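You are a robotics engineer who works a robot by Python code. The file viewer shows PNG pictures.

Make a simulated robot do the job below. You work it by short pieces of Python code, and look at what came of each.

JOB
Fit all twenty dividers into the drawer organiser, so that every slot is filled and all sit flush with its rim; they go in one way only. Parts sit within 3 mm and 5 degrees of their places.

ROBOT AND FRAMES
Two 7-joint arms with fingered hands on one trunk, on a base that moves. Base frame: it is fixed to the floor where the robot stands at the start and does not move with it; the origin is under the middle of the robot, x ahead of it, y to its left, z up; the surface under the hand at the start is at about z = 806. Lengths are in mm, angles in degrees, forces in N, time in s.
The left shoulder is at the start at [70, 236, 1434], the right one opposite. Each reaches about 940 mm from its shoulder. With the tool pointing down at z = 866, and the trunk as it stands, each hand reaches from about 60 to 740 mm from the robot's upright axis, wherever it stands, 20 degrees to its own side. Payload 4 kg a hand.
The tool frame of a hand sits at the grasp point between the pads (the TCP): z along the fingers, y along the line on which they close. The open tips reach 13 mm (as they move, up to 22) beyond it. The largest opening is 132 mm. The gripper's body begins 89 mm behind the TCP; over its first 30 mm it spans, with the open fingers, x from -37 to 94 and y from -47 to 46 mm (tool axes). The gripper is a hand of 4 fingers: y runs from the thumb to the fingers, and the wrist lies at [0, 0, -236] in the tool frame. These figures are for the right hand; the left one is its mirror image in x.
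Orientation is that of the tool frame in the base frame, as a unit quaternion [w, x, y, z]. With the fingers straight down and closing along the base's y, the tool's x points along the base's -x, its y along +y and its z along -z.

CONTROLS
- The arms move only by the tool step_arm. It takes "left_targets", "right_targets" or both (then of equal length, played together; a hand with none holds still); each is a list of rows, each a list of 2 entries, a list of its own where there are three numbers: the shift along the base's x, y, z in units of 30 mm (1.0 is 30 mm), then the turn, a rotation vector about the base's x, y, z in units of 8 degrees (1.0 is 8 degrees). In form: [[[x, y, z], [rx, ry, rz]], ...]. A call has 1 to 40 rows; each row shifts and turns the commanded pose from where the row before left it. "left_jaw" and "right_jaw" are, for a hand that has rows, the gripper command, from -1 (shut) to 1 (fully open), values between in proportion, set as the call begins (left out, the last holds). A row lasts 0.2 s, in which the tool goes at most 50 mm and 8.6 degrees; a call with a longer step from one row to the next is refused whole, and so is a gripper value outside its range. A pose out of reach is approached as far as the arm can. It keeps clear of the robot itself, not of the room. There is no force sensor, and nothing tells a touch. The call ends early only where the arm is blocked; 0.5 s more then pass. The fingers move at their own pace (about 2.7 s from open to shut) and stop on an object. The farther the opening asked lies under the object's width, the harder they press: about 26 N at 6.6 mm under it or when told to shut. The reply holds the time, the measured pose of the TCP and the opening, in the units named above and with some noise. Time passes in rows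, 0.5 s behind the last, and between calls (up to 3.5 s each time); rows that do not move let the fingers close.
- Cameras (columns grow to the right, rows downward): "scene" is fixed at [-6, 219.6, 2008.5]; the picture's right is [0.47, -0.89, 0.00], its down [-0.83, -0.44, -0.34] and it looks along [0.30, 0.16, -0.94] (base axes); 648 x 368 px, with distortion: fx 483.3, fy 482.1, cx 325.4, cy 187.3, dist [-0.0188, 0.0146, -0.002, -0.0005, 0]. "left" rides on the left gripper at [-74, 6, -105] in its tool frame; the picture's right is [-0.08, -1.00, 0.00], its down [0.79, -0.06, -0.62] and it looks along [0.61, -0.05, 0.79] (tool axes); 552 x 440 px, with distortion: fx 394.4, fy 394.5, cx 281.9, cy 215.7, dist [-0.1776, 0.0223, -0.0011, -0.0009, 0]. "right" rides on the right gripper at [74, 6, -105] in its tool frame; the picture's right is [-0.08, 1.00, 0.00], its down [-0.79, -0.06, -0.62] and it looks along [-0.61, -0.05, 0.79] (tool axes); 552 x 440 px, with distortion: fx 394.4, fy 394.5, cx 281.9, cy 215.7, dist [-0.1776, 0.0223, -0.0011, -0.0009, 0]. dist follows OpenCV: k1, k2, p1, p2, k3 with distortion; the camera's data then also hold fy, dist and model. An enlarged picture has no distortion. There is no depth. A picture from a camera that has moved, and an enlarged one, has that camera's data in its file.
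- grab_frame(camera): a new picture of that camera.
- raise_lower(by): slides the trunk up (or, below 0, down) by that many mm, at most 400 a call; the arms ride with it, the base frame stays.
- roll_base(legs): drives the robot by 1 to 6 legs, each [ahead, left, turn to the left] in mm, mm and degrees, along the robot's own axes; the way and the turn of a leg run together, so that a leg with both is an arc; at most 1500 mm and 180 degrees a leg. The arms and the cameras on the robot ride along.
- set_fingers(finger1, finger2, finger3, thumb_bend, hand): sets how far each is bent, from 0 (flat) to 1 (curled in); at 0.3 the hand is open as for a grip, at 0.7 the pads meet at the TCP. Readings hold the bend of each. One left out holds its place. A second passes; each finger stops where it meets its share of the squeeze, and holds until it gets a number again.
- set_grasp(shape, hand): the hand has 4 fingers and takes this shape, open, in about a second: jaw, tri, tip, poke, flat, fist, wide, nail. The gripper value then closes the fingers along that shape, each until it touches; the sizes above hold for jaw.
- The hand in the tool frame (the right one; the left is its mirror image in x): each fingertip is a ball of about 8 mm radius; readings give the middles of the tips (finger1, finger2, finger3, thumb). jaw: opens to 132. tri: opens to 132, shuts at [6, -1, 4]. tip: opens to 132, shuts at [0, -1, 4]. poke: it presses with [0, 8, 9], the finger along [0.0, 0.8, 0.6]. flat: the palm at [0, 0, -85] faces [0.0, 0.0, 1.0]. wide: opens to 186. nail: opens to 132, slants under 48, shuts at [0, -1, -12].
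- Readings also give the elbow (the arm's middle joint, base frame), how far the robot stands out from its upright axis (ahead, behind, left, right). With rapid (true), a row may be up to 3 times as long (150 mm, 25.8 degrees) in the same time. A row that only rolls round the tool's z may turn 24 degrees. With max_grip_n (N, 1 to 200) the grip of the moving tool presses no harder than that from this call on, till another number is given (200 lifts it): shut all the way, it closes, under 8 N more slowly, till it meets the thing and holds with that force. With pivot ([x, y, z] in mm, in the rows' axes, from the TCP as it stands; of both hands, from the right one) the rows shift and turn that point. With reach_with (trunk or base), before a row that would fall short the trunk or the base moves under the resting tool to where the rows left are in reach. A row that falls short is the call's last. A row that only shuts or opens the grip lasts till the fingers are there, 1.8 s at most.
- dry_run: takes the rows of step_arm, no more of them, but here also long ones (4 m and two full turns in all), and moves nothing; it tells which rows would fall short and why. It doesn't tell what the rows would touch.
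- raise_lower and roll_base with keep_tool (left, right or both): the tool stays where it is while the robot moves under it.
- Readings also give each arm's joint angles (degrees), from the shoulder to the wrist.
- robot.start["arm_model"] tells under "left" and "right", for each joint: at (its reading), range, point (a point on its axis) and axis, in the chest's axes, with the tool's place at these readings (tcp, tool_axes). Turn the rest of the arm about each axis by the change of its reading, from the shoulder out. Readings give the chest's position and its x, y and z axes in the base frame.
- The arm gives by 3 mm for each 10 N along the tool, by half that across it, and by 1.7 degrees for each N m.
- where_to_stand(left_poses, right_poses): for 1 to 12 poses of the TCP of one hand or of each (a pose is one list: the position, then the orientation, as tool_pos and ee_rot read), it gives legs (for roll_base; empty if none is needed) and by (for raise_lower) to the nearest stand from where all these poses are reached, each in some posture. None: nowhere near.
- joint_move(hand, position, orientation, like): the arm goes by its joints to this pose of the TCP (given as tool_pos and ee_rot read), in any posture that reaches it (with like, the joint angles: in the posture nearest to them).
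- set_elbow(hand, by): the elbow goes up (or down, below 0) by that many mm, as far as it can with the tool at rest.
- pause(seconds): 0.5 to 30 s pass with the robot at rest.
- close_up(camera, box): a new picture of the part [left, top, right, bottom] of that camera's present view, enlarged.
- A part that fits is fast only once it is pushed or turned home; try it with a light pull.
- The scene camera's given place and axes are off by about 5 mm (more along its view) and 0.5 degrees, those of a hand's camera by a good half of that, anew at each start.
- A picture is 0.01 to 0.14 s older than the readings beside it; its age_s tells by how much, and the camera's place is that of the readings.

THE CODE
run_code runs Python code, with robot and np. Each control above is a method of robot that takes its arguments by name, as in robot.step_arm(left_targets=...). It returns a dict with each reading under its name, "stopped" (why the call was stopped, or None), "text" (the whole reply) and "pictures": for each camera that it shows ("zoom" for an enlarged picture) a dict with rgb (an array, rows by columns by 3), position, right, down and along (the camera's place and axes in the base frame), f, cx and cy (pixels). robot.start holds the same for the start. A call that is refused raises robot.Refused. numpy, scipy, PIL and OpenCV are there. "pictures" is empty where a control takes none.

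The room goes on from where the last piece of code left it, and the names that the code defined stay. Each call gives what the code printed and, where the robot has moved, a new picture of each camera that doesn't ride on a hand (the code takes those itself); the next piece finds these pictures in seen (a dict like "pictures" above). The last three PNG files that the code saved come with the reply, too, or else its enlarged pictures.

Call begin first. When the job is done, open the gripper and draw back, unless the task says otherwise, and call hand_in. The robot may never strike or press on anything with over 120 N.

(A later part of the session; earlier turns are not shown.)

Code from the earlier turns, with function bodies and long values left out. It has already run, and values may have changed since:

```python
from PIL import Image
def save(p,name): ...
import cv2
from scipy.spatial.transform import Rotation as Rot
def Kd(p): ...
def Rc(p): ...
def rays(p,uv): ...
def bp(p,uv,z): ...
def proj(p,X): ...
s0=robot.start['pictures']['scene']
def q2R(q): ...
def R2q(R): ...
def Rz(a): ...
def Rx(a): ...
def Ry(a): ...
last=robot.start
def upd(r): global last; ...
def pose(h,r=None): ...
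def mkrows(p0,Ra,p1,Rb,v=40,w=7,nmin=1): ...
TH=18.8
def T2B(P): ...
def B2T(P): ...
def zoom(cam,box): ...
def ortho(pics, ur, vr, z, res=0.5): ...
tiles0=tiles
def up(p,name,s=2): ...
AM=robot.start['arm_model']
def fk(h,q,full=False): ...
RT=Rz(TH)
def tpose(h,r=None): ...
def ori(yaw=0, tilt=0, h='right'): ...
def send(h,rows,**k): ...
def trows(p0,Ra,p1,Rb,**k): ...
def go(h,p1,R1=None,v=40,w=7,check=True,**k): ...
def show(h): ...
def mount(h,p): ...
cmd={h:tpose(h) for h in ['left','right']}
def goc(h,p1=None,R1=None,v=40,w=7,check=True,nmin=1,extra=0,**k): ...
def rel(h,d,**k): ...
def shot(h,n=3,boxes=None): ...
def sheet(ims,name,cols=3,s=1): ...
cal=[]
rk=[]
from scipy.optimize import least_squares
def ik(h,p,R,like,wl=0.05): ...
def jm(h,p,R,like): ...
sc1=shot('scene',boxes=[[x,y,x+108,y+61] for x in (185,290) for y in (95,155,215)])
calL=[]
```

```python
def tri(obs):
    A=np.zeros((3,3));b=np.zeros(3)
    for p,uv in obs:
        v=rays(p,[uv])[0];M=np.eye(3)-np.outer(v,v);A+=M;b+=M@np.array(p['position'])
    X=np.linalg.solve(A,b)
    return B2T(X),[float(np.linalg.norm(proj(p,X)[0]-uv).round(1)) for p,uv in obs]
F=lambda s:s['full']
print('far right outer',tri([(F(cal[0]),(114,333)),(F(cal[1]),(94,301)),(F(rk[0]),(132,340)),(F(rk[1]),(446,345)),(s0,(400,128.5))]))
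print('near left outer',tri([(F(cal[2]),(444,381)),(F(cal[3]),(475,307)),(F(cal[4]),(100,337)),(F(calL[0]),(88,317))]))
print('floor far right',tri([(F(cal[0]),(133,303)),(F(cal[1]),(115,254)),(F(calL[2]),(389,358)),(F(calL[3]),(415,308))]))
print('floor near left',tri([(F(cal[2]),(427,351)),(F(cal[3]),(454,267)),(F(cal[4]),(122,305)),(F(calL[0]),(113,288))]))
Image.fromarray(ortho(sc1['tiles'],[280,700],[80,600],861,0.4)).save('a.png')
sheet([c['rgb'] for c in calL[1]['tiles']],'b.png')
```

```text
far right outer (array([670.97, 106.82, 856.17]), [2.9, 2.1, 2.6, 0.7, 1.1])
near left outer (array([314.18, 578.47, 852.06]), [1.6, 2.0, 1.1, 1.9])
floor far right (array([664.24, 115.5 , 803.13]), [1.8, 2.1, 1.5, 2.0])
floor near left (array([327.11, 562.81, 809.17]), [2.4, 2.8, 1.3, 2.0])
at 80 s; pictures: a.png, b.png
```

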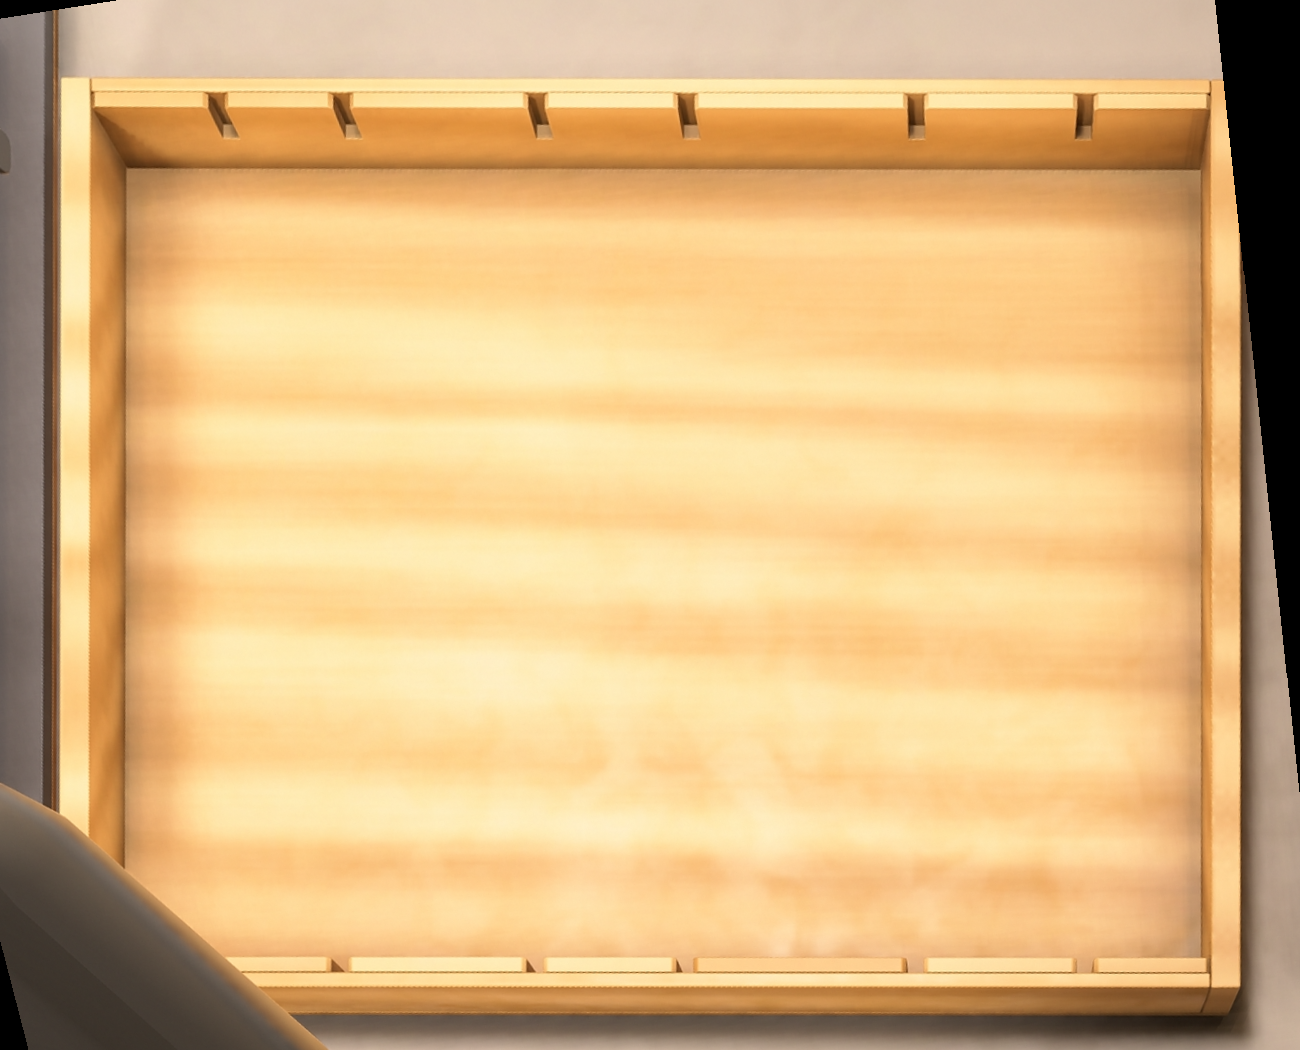

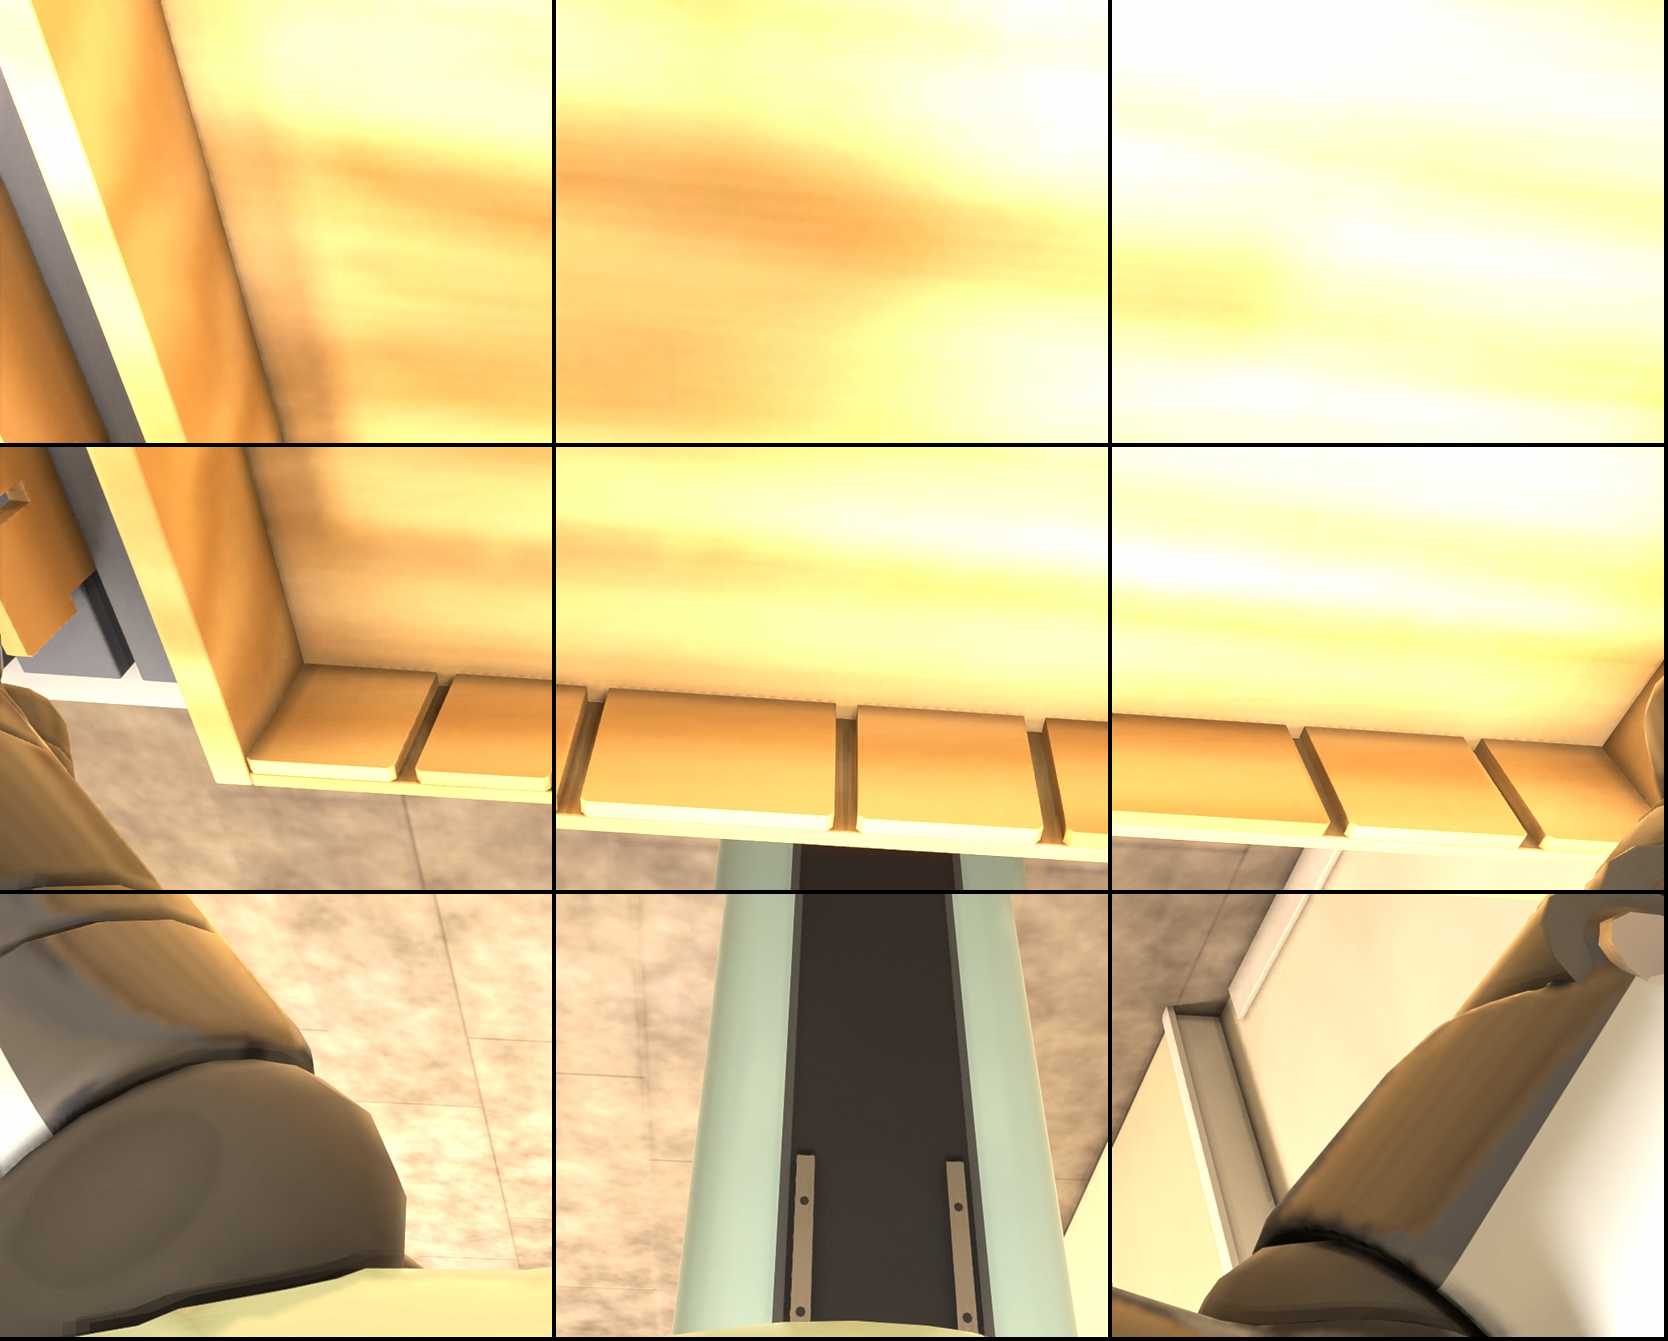

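```python
from scipy.ndimage import gaussian_filter1d
def rv2R(v): return Rot.from_rotvec(np.radians(v)).as_matrix()
def R2rv(R): return Rot.from_matrix(R).as_rotvec(degrees=True)
def occluded(o,X,boxes,eps=0.25):
    # boxes: (R,t,lo,hi)
    oc=np.zeros(len(X),bool)
    for R,t,lo,hi in boxes:
        ol=(o-t)@R; d=(X-t)@R-ol; d=np.where(np.abs(d)<1e-9,1e-9,d)
        t1=(np.array(lo)+eps-ol)/d; t2=(np.array(hi)-eps-ol)/d
        tn=np.minimum(t1,t2).max(1); tf=np.maximum(t1,t2).min(1)
        oc|=(tn<tf)&(tn<1)&(tf>0)
    return oc
def samples(S,step):
    L=np.linalg.norm(S[:,1]-S[:,0],axis=1); I=[];T=[]
    for i,l in enumerate(L):
        n=max(1,int(round(l/step))); I+= [i]*n; T+=list((np.arange(n)+.5)/n)
    return np.array(I),np.array(T)
def measure(s,cam,S,boxes,search=2.0,step=3.0,minmag=3.0,dark=45,tw=3):
    o,R=cam; I,T=samples(S,step)
    X=S[I,0]+(S[I,1]-S[I,0])*T[:,None]; D=S[I,1]-S[I,0]; D=D/np.linalg.norm(D,axis=1)[:,None]
    c=(X-o)@R; ok=(c[:,2]>20)&~occluded(o,X,boxes)
    I,T,X,D,c=I[ok],T[ok],X[ok],D[ok],c[ok]
    n0=c[:,:2]/c[:,2:]; c2=(X+D*0.5-o)@R; tg=c2[:,:2]/c2[:,2:]-n0; fs=np.linalg.norm(tg,axis=1)*c[:,2]*2; tg/=np.linalg.norm(tg,axis=1)[:,None]+1e-12
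    nr=np.c_[-tg[:,1],tg[:,0]]
    out=[]
    for k,p in enumerate(s['tiles']):
        if 'fl' not in p: p['fl']=np.array(p['rgb']).astype(np.float32)
        im=p['fl'];H,W=im.shape[:2];f=p['f'];uv=n0*f+[p['cx'],p['cy']]
        m=(uv[:,0]>6)&(uv[:,0]<W-7)&(uv[:,1]>6)&(uv[:,1]<H-7)&(fs>0.12)
        if not m.any(): continue
        idx=np.where(m)[0]; sp=np.maximum(search*f/c[idx,2],2.0); Sx=int(np.ceil(sp.max()))+5
        ss=np.arange(-Sx,Sx+1); tt=np.arange(-tw,tw+1)
        P=uv[idx,None,None,:]+nr[idx,None,None,:]*ss[None,None,:,None]+tg[idx,None,None,:]*tt[None,:,None,None]
        P=P.reshape(-1,len(ss),2).astype(np.float32)
        pr=np.concatenate([cv2.remap(im,P[j:j+30000,:,0],P[j:j+30000,:,1],cv2.INTER_LINEAR,borderMode=cv2.BORDER_REPLICATE) for j in range(0,len(P),30000)]).reshape(len(idx),len(tt),len(ss),3).mean(1)
        g=np.linalg.norm(gaussian_filter1d(pr,1.0,axis=1,order=1),axis=2)
        pk=np.zeros_like(g,bool); pk[:,1:-1]=(g[:,1:-1]>=g[:,:-2])&(g[:,1:-1]>g[:,2:])
        sc=np.minimum(g,25)*pk*np.exp(-0.5*(ss[None]/(sp[:,None]*0.7))**2)*(np.abs(ss[None])<=sp[:,None])
        j=sc.argmax(1); a=np.arange(len(idx)); j=np.clip(j,4,len(ss)-5)
        g0,gm,gp=g[a,j],g[a,j-1],g[a,j+1]
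        off=ss[j]+np.clip(0.5*(gm-gp)/(gm-2*g0+gp-1e-9),-.5,.5)
        br=np.maximum(pr[a,j-3,0],pr[a,j+3,0])
        good=(sc.max(1)>0)&(g0>minmag)&(br>dark)
        q=uv[idx]+nr[idx]*off[:,None]
        good&=(q[:,0]>2)&(q[:,0]<W-3)&(q[:,1]>2)&(q[:,1]<H-3)
        cc=(n0[idx]*nr[idx]).sum(1)+off/f
        out.append(np.c_[I[idx],T[idx],nr[idx],cc,c[idx,2],g0,np.full(len(idx),k),q][good])
    return np.concatenate(out) if out else np.zeros((0,10))
def resid(M,cam,S):
    o,R=cam; I=M[:,0].astype(int); X=S[I,0]+(S[I,1]-S[I,0])*M[:,1:2]; c=(X-o)@R
    return ((c[:,:2]/c[:,2:]*M[:,2:4]).sum(1)-M[:,4])*M[:,5]
def overlay(s,cam,S,boxes=(),M=None,ks=None,sc=1,step=1.0):
    o,R=cam; I,T=samples(S,step); X=S[I,0]+(S[I,1]-S[I,0])*T[:,None]; X=X[~occluded(o,X,boxes)]
    c=(X-o)@R; c=c[c[:,2]>10]; ims=[]
    for k,p in enumerate(s['tiles']):
        if ks is not None and k not in ks: continue
        im=cv2.resize(np.array(p['rgb']).astype(np.uint8),None,fx=sc,fy=sc,interpolation=cv2.INTER_CUBIC)
        uv=(c[:,:2]/c[:,2:]*p['f']+[p['cx'],p['cy']]+.5)*sc-.5
        uv=np.round(uv).astype(int); m=(uv[:,0]>=0)&(uv[:,0]<im.shape[1])&(uv[:,1]>=0)&(uv[:,1]<im.shape[0])
        for u in uv[m]: cv2.circle(im,(int(u[0]),int(u[1])),1 if sc>1 else 0,(0,60,255),-1)
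        if M is not None:
            for q in M[M[:,7]==k][:,8:10]: cv2.circle(im,(int(round((q[0]+.5)*sc-.5)),int(round((q[1]+.5)*sc-.5))),1,(0,200,0),-1)
        ims.append(im)
    return ims
def xf(S,R,t): return S@R.T+t
def xb(B,R,t): return [(R,t,lo,hi) for lo,hi in B]
# tray dims: a,b,c,Li,Lo,H,d,w,s1..s6
TD=np.array([170.9,176.8,182.4,225,237,50,25,6.8,174.5,124.1,45.8,-14.3,-106.5,-174.1])
def tray_model(D):
    a,b,c,Li,Lo,H,d,w=D[:8]; s=D[8:]; S=[];B=[]
    e=[Li]+[x for si in s for x in (si+w/2,si-w/2)]+[-Li]
    for sg in (1,-1):
        for i in range(7):
            S.append([[sg*a,e[2*i]-3,0],[sg*a,e[2*i+1]+3,0]])
            S.append([[sg*a,e[2*i]-2,-H],[sg*a,e[2*i+1]+2,-H]])
            B.append(([min(sg*a,sg*b),e[2*i+1],-H],[max(sg*a,sg*b),e[2*i],0]))
        for si in s:
            dd=d if sg>0 else H
            for k in (1,-1): S.append([[sg*a,si+k*w/2,-3.5],[sg*a,si+k*w/2,-dd+2]])
            S.append([[sg*b,si-1.5,0],[sg*b,si+1.5,0]])
            if sg>0: S.append([[a,si-1.5,-d],[a,si+1.5,-d]])
        S.append([[sg*c,-Lo+3,0],[sg*c,Lo-3,0]])
        S.append([[-c+3,sg*Lo,0],[c-3,sg*Lo,0]])
        S.append([[-a+3,sg*Li,0],[a-3,sg*Li,0]])
        S.append([[-a+3,sg*Li,-H],[a-3,sg*Li,-H]])
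        B.append(([min(sg*b,sg*c),-Lo,-H-5],[max(sg*b,sg*c),Lo,0]))
        B.append(([-c,min(sg*Li,sg*Lo),-H-5],[c,max(sg*Li,sg*Lo),0]))
    B.append(([a,-Li,-H],[b,Li,-d]))
    return np.array(S,float),B
tray=(Rz(0),np.array([492.,342,856]))
def camfit(s,cam0,S,boxes,sched=(4,3,2,1,0.7),prior=(3,1.0),step=3.0):
    x=np.zeros(6)
    def cam(x): return (cam0[0]+x[:3],rv2R(x[3:])@cam0[1])
    for se in sched:
        M=measure(s,cam(x),S,boxes,se,step=step)
        def f(x): 
            r=resid(M,cam(x),S); k=se/6
            return np.r_[np.sign(r)*np.sqrt(np.log1p((r/k)**2))*0.5,x[:3]/prior[0],x[3:]/prior[1]]
        x=least_squares(f,x,method='lm',x_scale=[1,1,1,.2,.2,.2]).x
    r=resid(M,cam(x),S)
    return cam(x),x,M,r
S,B=tray_model(TD); Sw=xf(S,*tray); Bw=xb(B,*tray)
for s in cal+calL+[sc1]:
    s['cam'],x,M,r=camfit(s,(s['pos'],s['R']),Sw,Bw,sched=(6,5,4,3,2,1.5),prior=(8,1))
    print(s['h'],x,len(r),np.median(np.abs(r)).round(3),(np.abs(r)<.4).mean().round(2))
sheet(overlay(cal[0],cal[0]['cam'],Sw,Bw),'a.png')
```

```text
right [-1.71 -0.55  3.43  0.15  0.17  0.42] 1571 0.114 0.81
right [-0.04  0.7   2.88 -0.01  0.23  0.22] 704 0.07 0.91
right [ 0.35  2.41  2.06 -0.09  0.13  0.48] 1477 0.083 0.9
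right [-0.69  2.17  2.21 -0.14  0.08  0.41] 1019 0.114 0.93
right [-2.25  2.63  3.99 -0.02 -0.11  0.35] 1478 0.109 0.86
right [-4.64  2.58  3.05 -0.03 -0.32  0.36] 788 0.065 0.92
left [-3.83  1.81  3.3   0.15  0.04  0.61] 1432 0.135 0.88
left [-4.82 -0.97  5.4   0.35 -0.32  0.36] 778 0.1 0.96
left [-2.77 -0.85  3.75 -0.03  0.14  0.65] 1396 0.115 0.86
left [-1.76  0.91  3.08 -0.03  0.12  0.61] 1058 0.145 0.9
left [-0.61  1.34  3.49  0.06 -0.1   0.54] 1363 0.126 0.83
left [-0.34  0.38  4.46 -0.02  0.15  0.8 ] 584 0.056 0.98
scene [-1.05  3.73 -2.26 -0.12 -0.22  0.02] 1387 0.082 0.91
at 80 s; pictures: a.png
```

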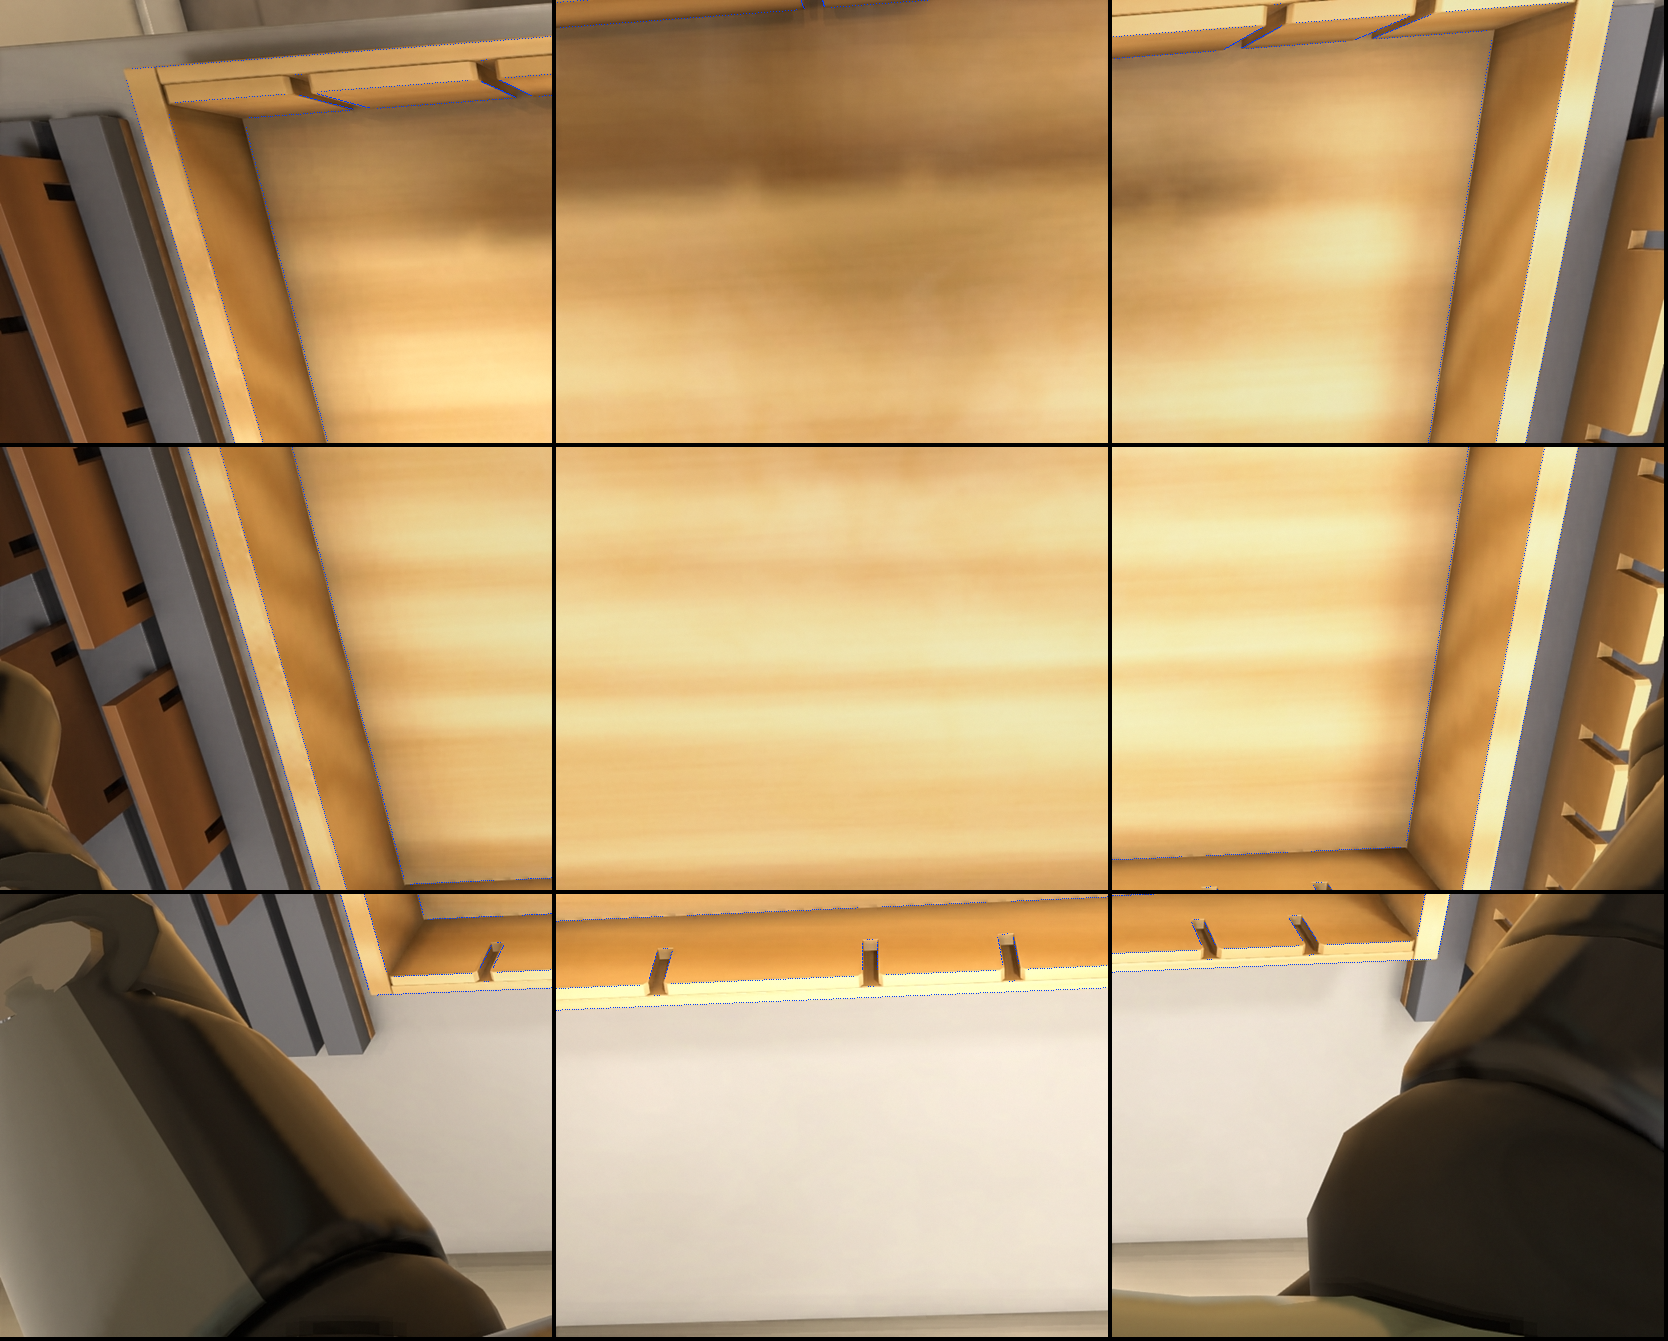

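```python
shots=cal+calL+[sc1]
def corr(s,m): return (s['pos']+s['R']@m[:3], s['R']@rv2R(m[3:]))
HE={'right':np.zeros(6),'left':np.zeros(6),'scene':np.zeros(6)}
def rob(r,k): return np.sign(r)*np.sqrt(np.log1p((r/k)**2))
tp=np.array([492.,342,856,0])
for it in range(3):
    S,B=tray_model(TD); tray=(Rz(tp[3]),tp[:3]); Sw=xf(S,*tray); Bw=xb(B,*tray)
    Ms=[measure(s,s['cam'],Sw,Bw,[1.5,1,.7][it],step=4) for s in shots]
    def unpack(x):
        D=x[:14];t=x[14:18];he={'right':x[18:24],'left':x[24:30]}
        cams=[(s['cam'][0]+x[30+6*i:33+6*i],rv2R(x[33+6*i:36+6*i])@s['cam'][1]) for i,s in enumerate(shots)]
        return D,t,he,cams
    def f(x):
        D,t,he,cams=unpack(x); Sw=xf(tray_model(D)[0],Rz(t[3]),t[:3]); out=[]
        for s,M,c in zip(shots,Ms,cams):
            out.append(rob(resid(M,c,Sw),0.15)*0.5)
            if s['h']!='scene':
                o,R=corr(s,he[s['h']]); out+= [(c[0]-o)/0.5,R2rv(c[1]@R.T)/0.1]
        for h in he: out+=[he[h][:3]/3,he[h][3:]/.4]
        return np.concatenate(out)
    x=least_squares(f,np.r_[TD,tp,HE['right'],HE['left'],np.zeros(6*len(shots))],method='lm').x
    TD,tp,he,cams=unpack(x); HE.update(he)
    for s,c in zip(shots,cams): s['cam']=c
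    print(TD,tp,HE)
S,B=tray_model(TD); tray=(Rz(tp[3]),tp[:3]); Sw=xf(S,*tray); Bw=xb(B,*tray)
for s,M in zip(shots,Ms):
    o,R=corr(s,HE[s['h']]); r=resid(M,s['cam'],Sw)
    print(s['h'],s['cam'][0]-o,R2rv(s['cam'][1]@R.T),np.median(np.abs(r)).round(3))
for s in shots[:-1]:
    t,R=s['tool']; print(s['h'],R.T@(s['cam'][0]-t),R2rv(R.T@s['cam'][1]), R.T@(s['pos']-t),R2rv(R.T@s['R']))
```

```text
[ 169.97  175.84  181.75  224.05  235.81   49.3    25.18    6.71  173.88  123.91   45.96  -13.98 -105.9  -173.85] [493.96 340.23 855.61  -0.41] {'right': array([-0.93,  1.66, -0.31,  0.12,  0.07,  0.05]), 'left': array([ 0.68,  2.4 , -0.61, -0.06, -0.01, -0.23]), 'scene': array([0., 0., 0., 0., 0., 0.])}
[ 169.97  175.84  181.75  224.03  235.8    49.29   25.18    6.72  173.87  123.9    45.96  -13.99 -105.9  -173.85] [493.95 340.24 855.64  -0.41] {'right': array([-0.93,  1.66, -0.33,  0.12,  0.07,  0.05]), 'left': array([ 0.69,  2.41, -0.64, -0.06, -0.01, -0.23]), 'scene': array([0., 0., 0., 0., 0., 0.])}
[ 169.97  175.84  181.76  224.03  235.81   49.29   25.18    6.72  173.88  123.9    45.96  -13.99 -105.9  -173.86] [493.95 340.24 855.64  -0.41] {'right': array([-0.93,  1.66, -0.33,  0.12,  0.07,  0.05]), 'left': array([ 0.69,  2.41, -0.64, -0.06, -0.01, -0.23]), 'scene': array([0., 0., 0., 0., 0., 0.])}
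right [-0.62 -0.05  0.38] [0.02 0.04 0.01] 0.067
right [ 0.19 -0.21 -0.15] [-0.   -0.02 -0.08] 0.053
right [ 0.03  0.54 -0.72] [-0.03  0.02  0.07] 0.053
right [-0.18  0.42 -0.25] [-0.09  0.   -0.01] 0.053
right [ 0.68 -0.24  1.05] [ 0.    0.03 -0.02] 0.06
right [-0.33  0.16 -0.06] [0.01 0.09 0.01] 0.043
left [-0.09  0.06 -0.25] [ 0.04 -0.02 -0.02] 0.055
left [ 0.47 -0.3   0.45] [-0.02 -0.    0.01] 0.054
left [-0.38 -0.76  0.16] [0.01 0.07 0.04] 0.046
left [ 0.19  0.42 -0.33] [ 0.03 -0.02  0.03] 0.052
left [ 0.27 -0.14 -0.1 ] [ 0.11 -0.02 -0.07] 0.061
left [-0.21  0.12 -0.17] [-0.06 -0.04  0.03] 0.049
scene [ 1.42  5.56 -7.8 ] [-0.12 -0.24 -0.38] 0.074
right [  72.03    3.39 -106.56] [-28.83 -31.14  90.6 ] [  72.36    4.45 -105.06] [-28.87 -31.35  90.56]
right [  74.13    4.35 -106.29] [-28.95 -31.23  90.55] [  75.35    5.58 -105.15] [-28.97 -31.34  90.44]
right [  72.61    2.94 -106.83] [-28.99 -31.15  90.73] [  74.34    3.99 -106.09] [-29.02 -31.35  90.75]
right [  72.47    4.44 -106.12] [-28.7  -31.08  90.64] [  73.91    5.27 -105.08] [-28.79 -31.3   90.57]
right [  71.84    5.34 -106.54] [-28.85 -31.08  90.77] [  71.94    6.1  -104.41] [-28.85 -31.21  90.71]
right [  72.51    4.88 -105.44] [-28.82 -31.15  90.68] [  73.87    6.06 -104.21] [-28.78 -31.24  90.66]
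left [ -72.22    4.99 -106.2 ] [-29.06  31.27 -90.74] [ -73.82    5.73 -104.43] [-28.91  31.32 -90.55]
left [ -72.58    6.4  -106.23] [-29.    31.47 -90.72] [ -73.55    7.49 -103.78] [-28.88  31.45 -90.52]
left [ -72.12    5.7  -107.23] [-29.15  31.14 -90.74] [ -74.26    6.11 -104.88] [-28.96  31.2  -90.49]
left [ -73.99    5.12 -106.67] [-29.06  31.31 -90.76] [ -75.02    6.11 -105.01] [-28.97  31.29 -90.53]
left [ -73.17    6.28 -106.63] [-29.02  31.33 -90.78] [ -74.9     6.94 -104.65] [-28.95  31.23 -90.67]
left [ -72.57    6.78 -106.  ] [-29.1   31.31 -90.8 ] [ -73.8     7.7  -104.18] [-28.89  31.31 -90.56]
at 80 s; pictures: none, as the robot has not moved
```

```python
dR=Rz(tp[3]).T
TH=TH+tp[3]; RT=Rz(TH)
cv=lambda pr:(dR@pr[0],dR@pr[1])
for s in shots+rk:
    s['pos'],s['R']=cv((s['pos'],s['R']))
    for k in ('cam','tool','cmd'):
        if k in s: s[k]=cv(s[k])
for h in cmd: cmd[h]=cv(cmd[h])
TC=dR@tp[:3]; print(TH,TC)
TD=np.array([170,175.85,181.8,224,235.8,49.3,25.18,6.72,174,124,46,-14,-106,-174.])
TS,TB=tray_model(TD); TSw=xf(TS,np.eye(3),TC); TBw=xb(TB,np.eye(3),TC)
SC=sc1['cam']
sc0=dict(h='scene',tiles=tiles0,pos=sc1['pos'],R=sc1['R'],cam=SC)
MOUNT={}
for h in ('left','right'):
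    ss=[s for s in shots+rk if s['h']==h]
    cs=[s['cam'] if 'cam' in s else corr(s,HE[h]) for s in ss]
    MOUNT[h]=(np.mean([s['tool'][1].T@(c[0]-s['tool'][0]) for s,c in zip(ss,cs)],0),Rot.from_matrix([s['tool'][1].T@c[1] for s,c in zip(ss,cs)]).mean().as_matrix())
    print(h,MOUNT[h][0],R2rv(MOUNT[h][1]))
def cam2tool(h,cam):
    R=cam[1]@MOUNT[h][1].T; return cam[0]-R@MOUNT[h][0],R
def tool2cam(h,t): return t[0]+t[1]@MOUNT[h][0],t[1]@MOUNT[h][1]
for s in rk: s['cam']=corr(s,HE[s['h']])
def orth(s,ur,vr,z,res=.4):
    ps=[dict(p,position=RT@s['cam'][0],right=RT@s['cam'][1][:,0],down=RT@s['cam'][1][:,1],along=RT@s['cam'][1][:,2]) for p in s['tiles']]
    return ortho(ps,ur,vr,z,res)
sheet([orth(s,[330,730],[600,860],854,.5) for s in [sc0,rk[2],rk[3]]],'a.png')
sheet([orth(s,[310,730],[-200,70],854,.5) for s in [sc0,rk[0],rk[1]]],'b.png')
```

```text
18.389831809576854 [491.5  343.77 855.64]
left [ -72.69    5.64 -106.33] [-29.04  31.27 -90.78]
right [  72.54    4.41 -105.96] [-28.88 -31.14  90.63]
at 80 s; pictures: a.png, b.png
```

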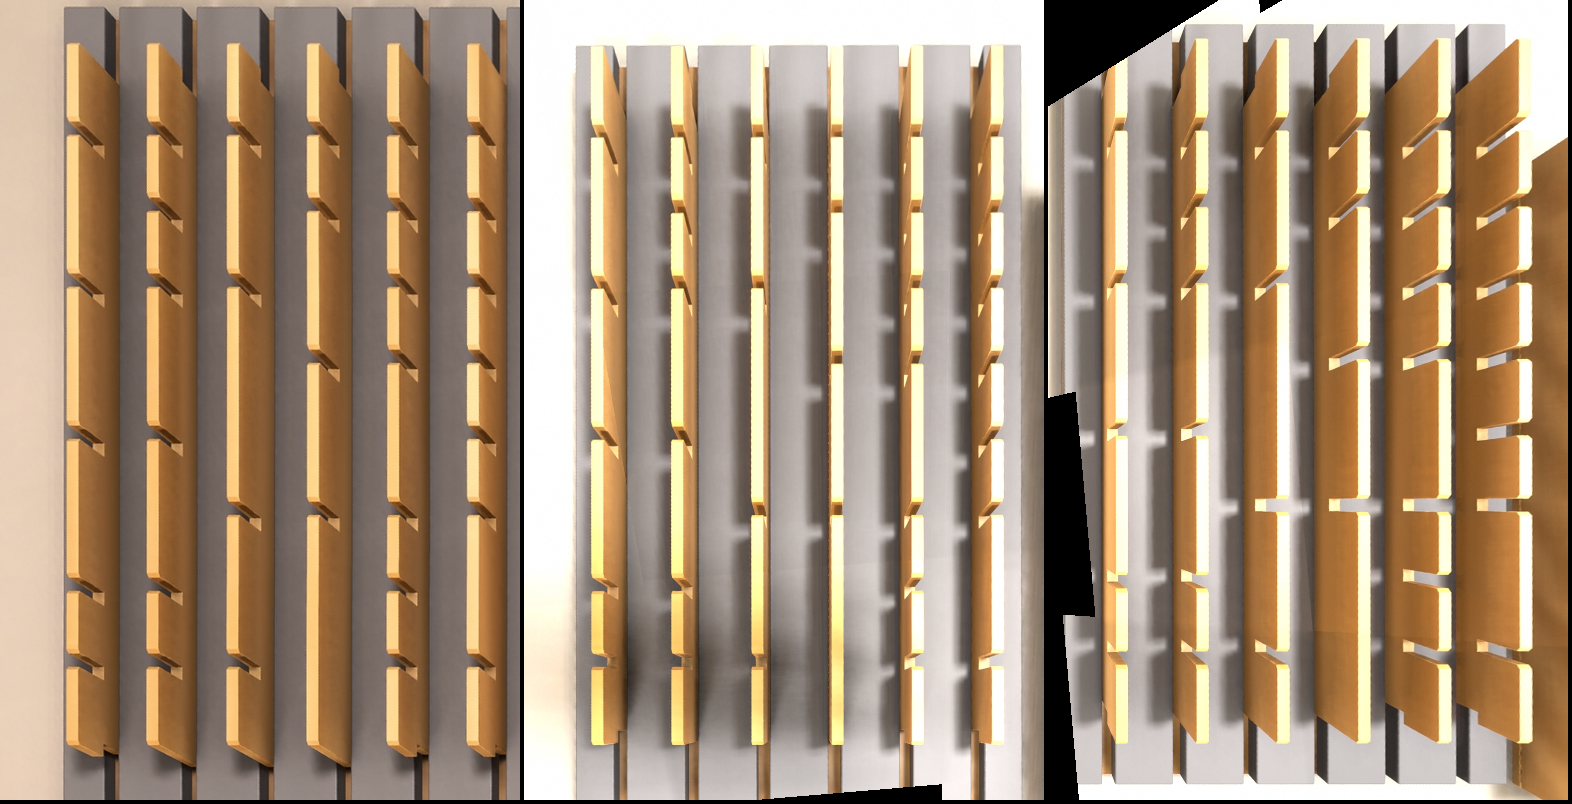

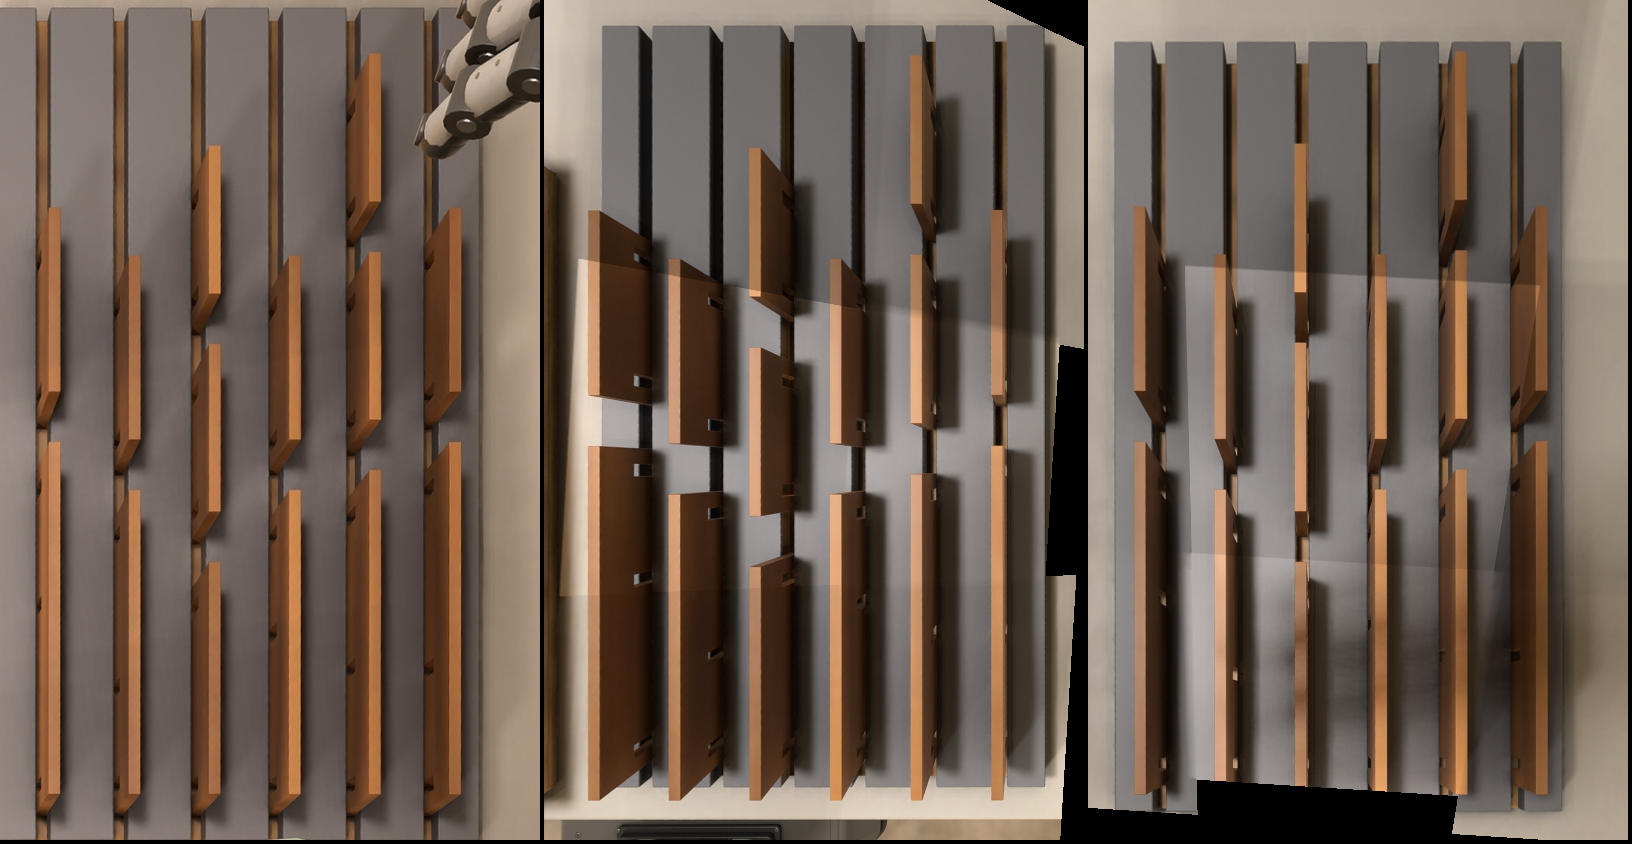

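```python
# long: local x toward stepped end. LD: Lh,t,H,nw,nd,pitch,xs,hs
LD=np.array([175.3,6,49.3,6.7,25,38,169.5,25])
def long_model(rows,D=None):
    Lh,t,H,nw,nd,pi,xs,hs=LD if D is None else D
    xs_=[(4.5-r)*pi for r in sorted(rows)]
    e=[Lh]+[x for c in xs_ for x in (c+nw/2,c-nw/2)]+[-Lh]; S=[];B=[]
    for y in (t/2,-t/2):
        for i in range(len(xs_)+1): S.append([[e[2*i]-3,y,0],[e[2*i+1]+3,y,0]])
        for c in xs_:
            for k in (1,-1): S.append([[c+k*nw/2,y,-3],[c+k*nw/2,y,-nd+1.5]])
            S.append([[c-2,y,-nd],[c+2,y,-nd]])
        S+=[[[Lh,y,-3],[Lh,y,-hs+2.5]],[[xs,y,-hs-2],[xs,y,-H+3]],[[-Lh,y,-3],[-Lh,y,-H+3]],[[xs-3,y,-H],[-Lh+3,y,-H]],[[xs+1.2,y,-hs],[Lh-2,y,-hs]]]
    for i in range(len(xs_)+1): B.append(([e[2*i+1],-t/2,-nd],[e[2*i],t/2,0]))
    B.append(([-Lh,-t/2,-H],[xs,t/2,-nd+.6]))
    return np.array(S,float),B
# short: notch xs list ; SD: over,t,H,nw,nd
SD=np.array([12,6,49.3,6.7,25])
def short_model(nx,D=None):
    ov,t,H,nw,nd=SD if D is None else D
    nx=sorted(nx)[::-1]; x1=nx[0]+ov; x0=nx[-1]-ov
    e=[x1]+[x for c in nx for x in (c+nw/2,c-nw/2)]+[x0]; S=[];B=[]
    for y in (t/2,-t/2):
        S.append([[x0+1.5,y,0],[x1-1.5,y,0]])
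        for i in range(len(nx)+1): S.append([[e[2*i]-2.5,y,-H],[e[2*i+1]+2.5,y,-H]])
        for c in nx:
            for k in (1,-1): S.append([[c+k*nw/2,y,-H+3],[c+k*nw/2,y,-H+nd-1.5]])
            S.append([[c-2,y,-H+nd],[c+2,y,-H+nd]])
        for x in (x0,x1): S.append([[x,y,-1.5],[x,y,-H+3]])
    for x in (x0,x1): S.append([[x,-t/2+1,0],[x,t/2-1,0]])
    for i in range(len(nx)+1): B.append(([e[2*i+1],-t/2,-H],[e[2*i],t/2,-H+nd+.6]))
    B.append(([x0,-t/2,-H+nd],[x1,t/2,0]))
    return np.array(S,float),B
SL=dict(zip(range(1,7),TD[8:]))
ROWU={r:(4.5-r)*38 for r in range(1,9)}
parts={}
for i,(rows,flip,slot) in enumerate([([1,2,4,6,8],1,2),([1,2,3,5,7,8],0,4),([1,3,6,8],0,6),([1,2,4,6],0,1),([1,2,3,5,6,7,8],1,5),([1,3,4,5,6,7,8],1,3)]):
    parts['L%d'%slot]=dict(kind='L',rows=rows,slot=slot,t=np.array([533,823.5-40*i,855.6]),R=Rz(180*flip))
# short: local x = +v (left) when placed; rack yaw 0 => left end is far
for name,g,y0,y1,sl,flip in [('1a',1,208,391,(5,6),0),('1b',1,442,794,(3,4,5),0),('2a',2,256,439,(5,6),0),('2b',2,490,794,(1,2,3),1),('3a',3,146,293,(1,2),0),('3b',3,344,511,(3,4),0),('3c',3,562,794,(4,5),0),('4a',4,256,439,(5,6),0),('4b',4,490,794,(1,2,3),0),('5a',5,54,201,(1,2),0),('5b',5,252,420,(3,4),0),('5c',5,470,794,(2,3,4),0),('6a',6,208,391,(5,6),0),('6b',6,442,794,(3,4,5),1)]:
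    vs=np.array([SL[k] for k in sl]); vc=(vs[0]+vs[-1])/2
    parts[name]=dict(kind='S',slots=sl,nx=list(vs-vc),vc=vc,t=np.array([730-(y0+y1)/4-1,42.5-40*(g-1),855.6]),R=Rz(180*flip))
    print(name,(y1-y0)/2,vs[0]-vs[-1]+24)
def pmodel(P,D=None): return long_model(P['rows'],D) if P['kind']=='L' else short_model(P['nx'],D)
def world(names):
    S=[];B=[]
    for n in names:
        P=parts[n]; s,b=pmodel(P); S.append(xf(s,P['R'],P['t'])); B+=xb(b,P['R'],P['t'])
    return np.concatenate(S),B
I3=np.eye(3)
RB=[(I3,np.zeros(3),[310,595,790],[750,850,822]),(I3,np.zeros(3),[310,-180,790],[750,70,822])]
Sa,Ba=world(parts)
for s in rk:
    s['cam'],x,M,r=camfit(s,corr(s,HE[s['h']]),np.concatenate([Sa,TSw]),Ba+TBw+RB,sched=(3,2,1.5,1),prior=(2,.4))
    print(s['h'],x,len(r),np.median(np.abs(r)).round(3),(np.abs(r)<.4).mean().round(2))
sheet(overlay(rk[0],rk[0]['cam'],np.concatenate([Sa,TSw]),Ba+TBw+RB,ks=range(6)),'a.png')
sheet(overlay(rk[3],rk[3]['cam'],np.concatenate([Sa,TSw]),Ba+TBw+RB,ks=range(6)),'b.png')
```

```text
1a 91.5 92.0
1b 176.0 176.0
2a 91.5 92.0
2b 152.0 152.0
3a 73.5 74.0
3b 83.5 84.0
3c 116.0 116.0
4a 91.5 92.0
4b 152.0 152.0
5a 73.5 74.0
5b 84.0 84.0
5c 162.0 162.0
6a 91.5 92.0
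6b 176.0 176.0
right [-0.73 -1.53 -0.61  0.06 -0.26 -0.11] 2383 0.159 0.84
right [-0.68 -3.01  0.78  0.3   0.08 -0.06] 1905 0.124 0.89
left [-0.29  0.71  1.57 -0.12  0.02 -0.05] 2088 0.107 0.89
left [-1.59 -0.34 -1.1  -0.01 -0.01 -0.04] 3245 0.09 0.91
left [ 0.21  0.77 -0.35 -0.11  0.01 -0.12] 1985 0.092 0.85
at 80 s; pictures: a.png, b.png
```

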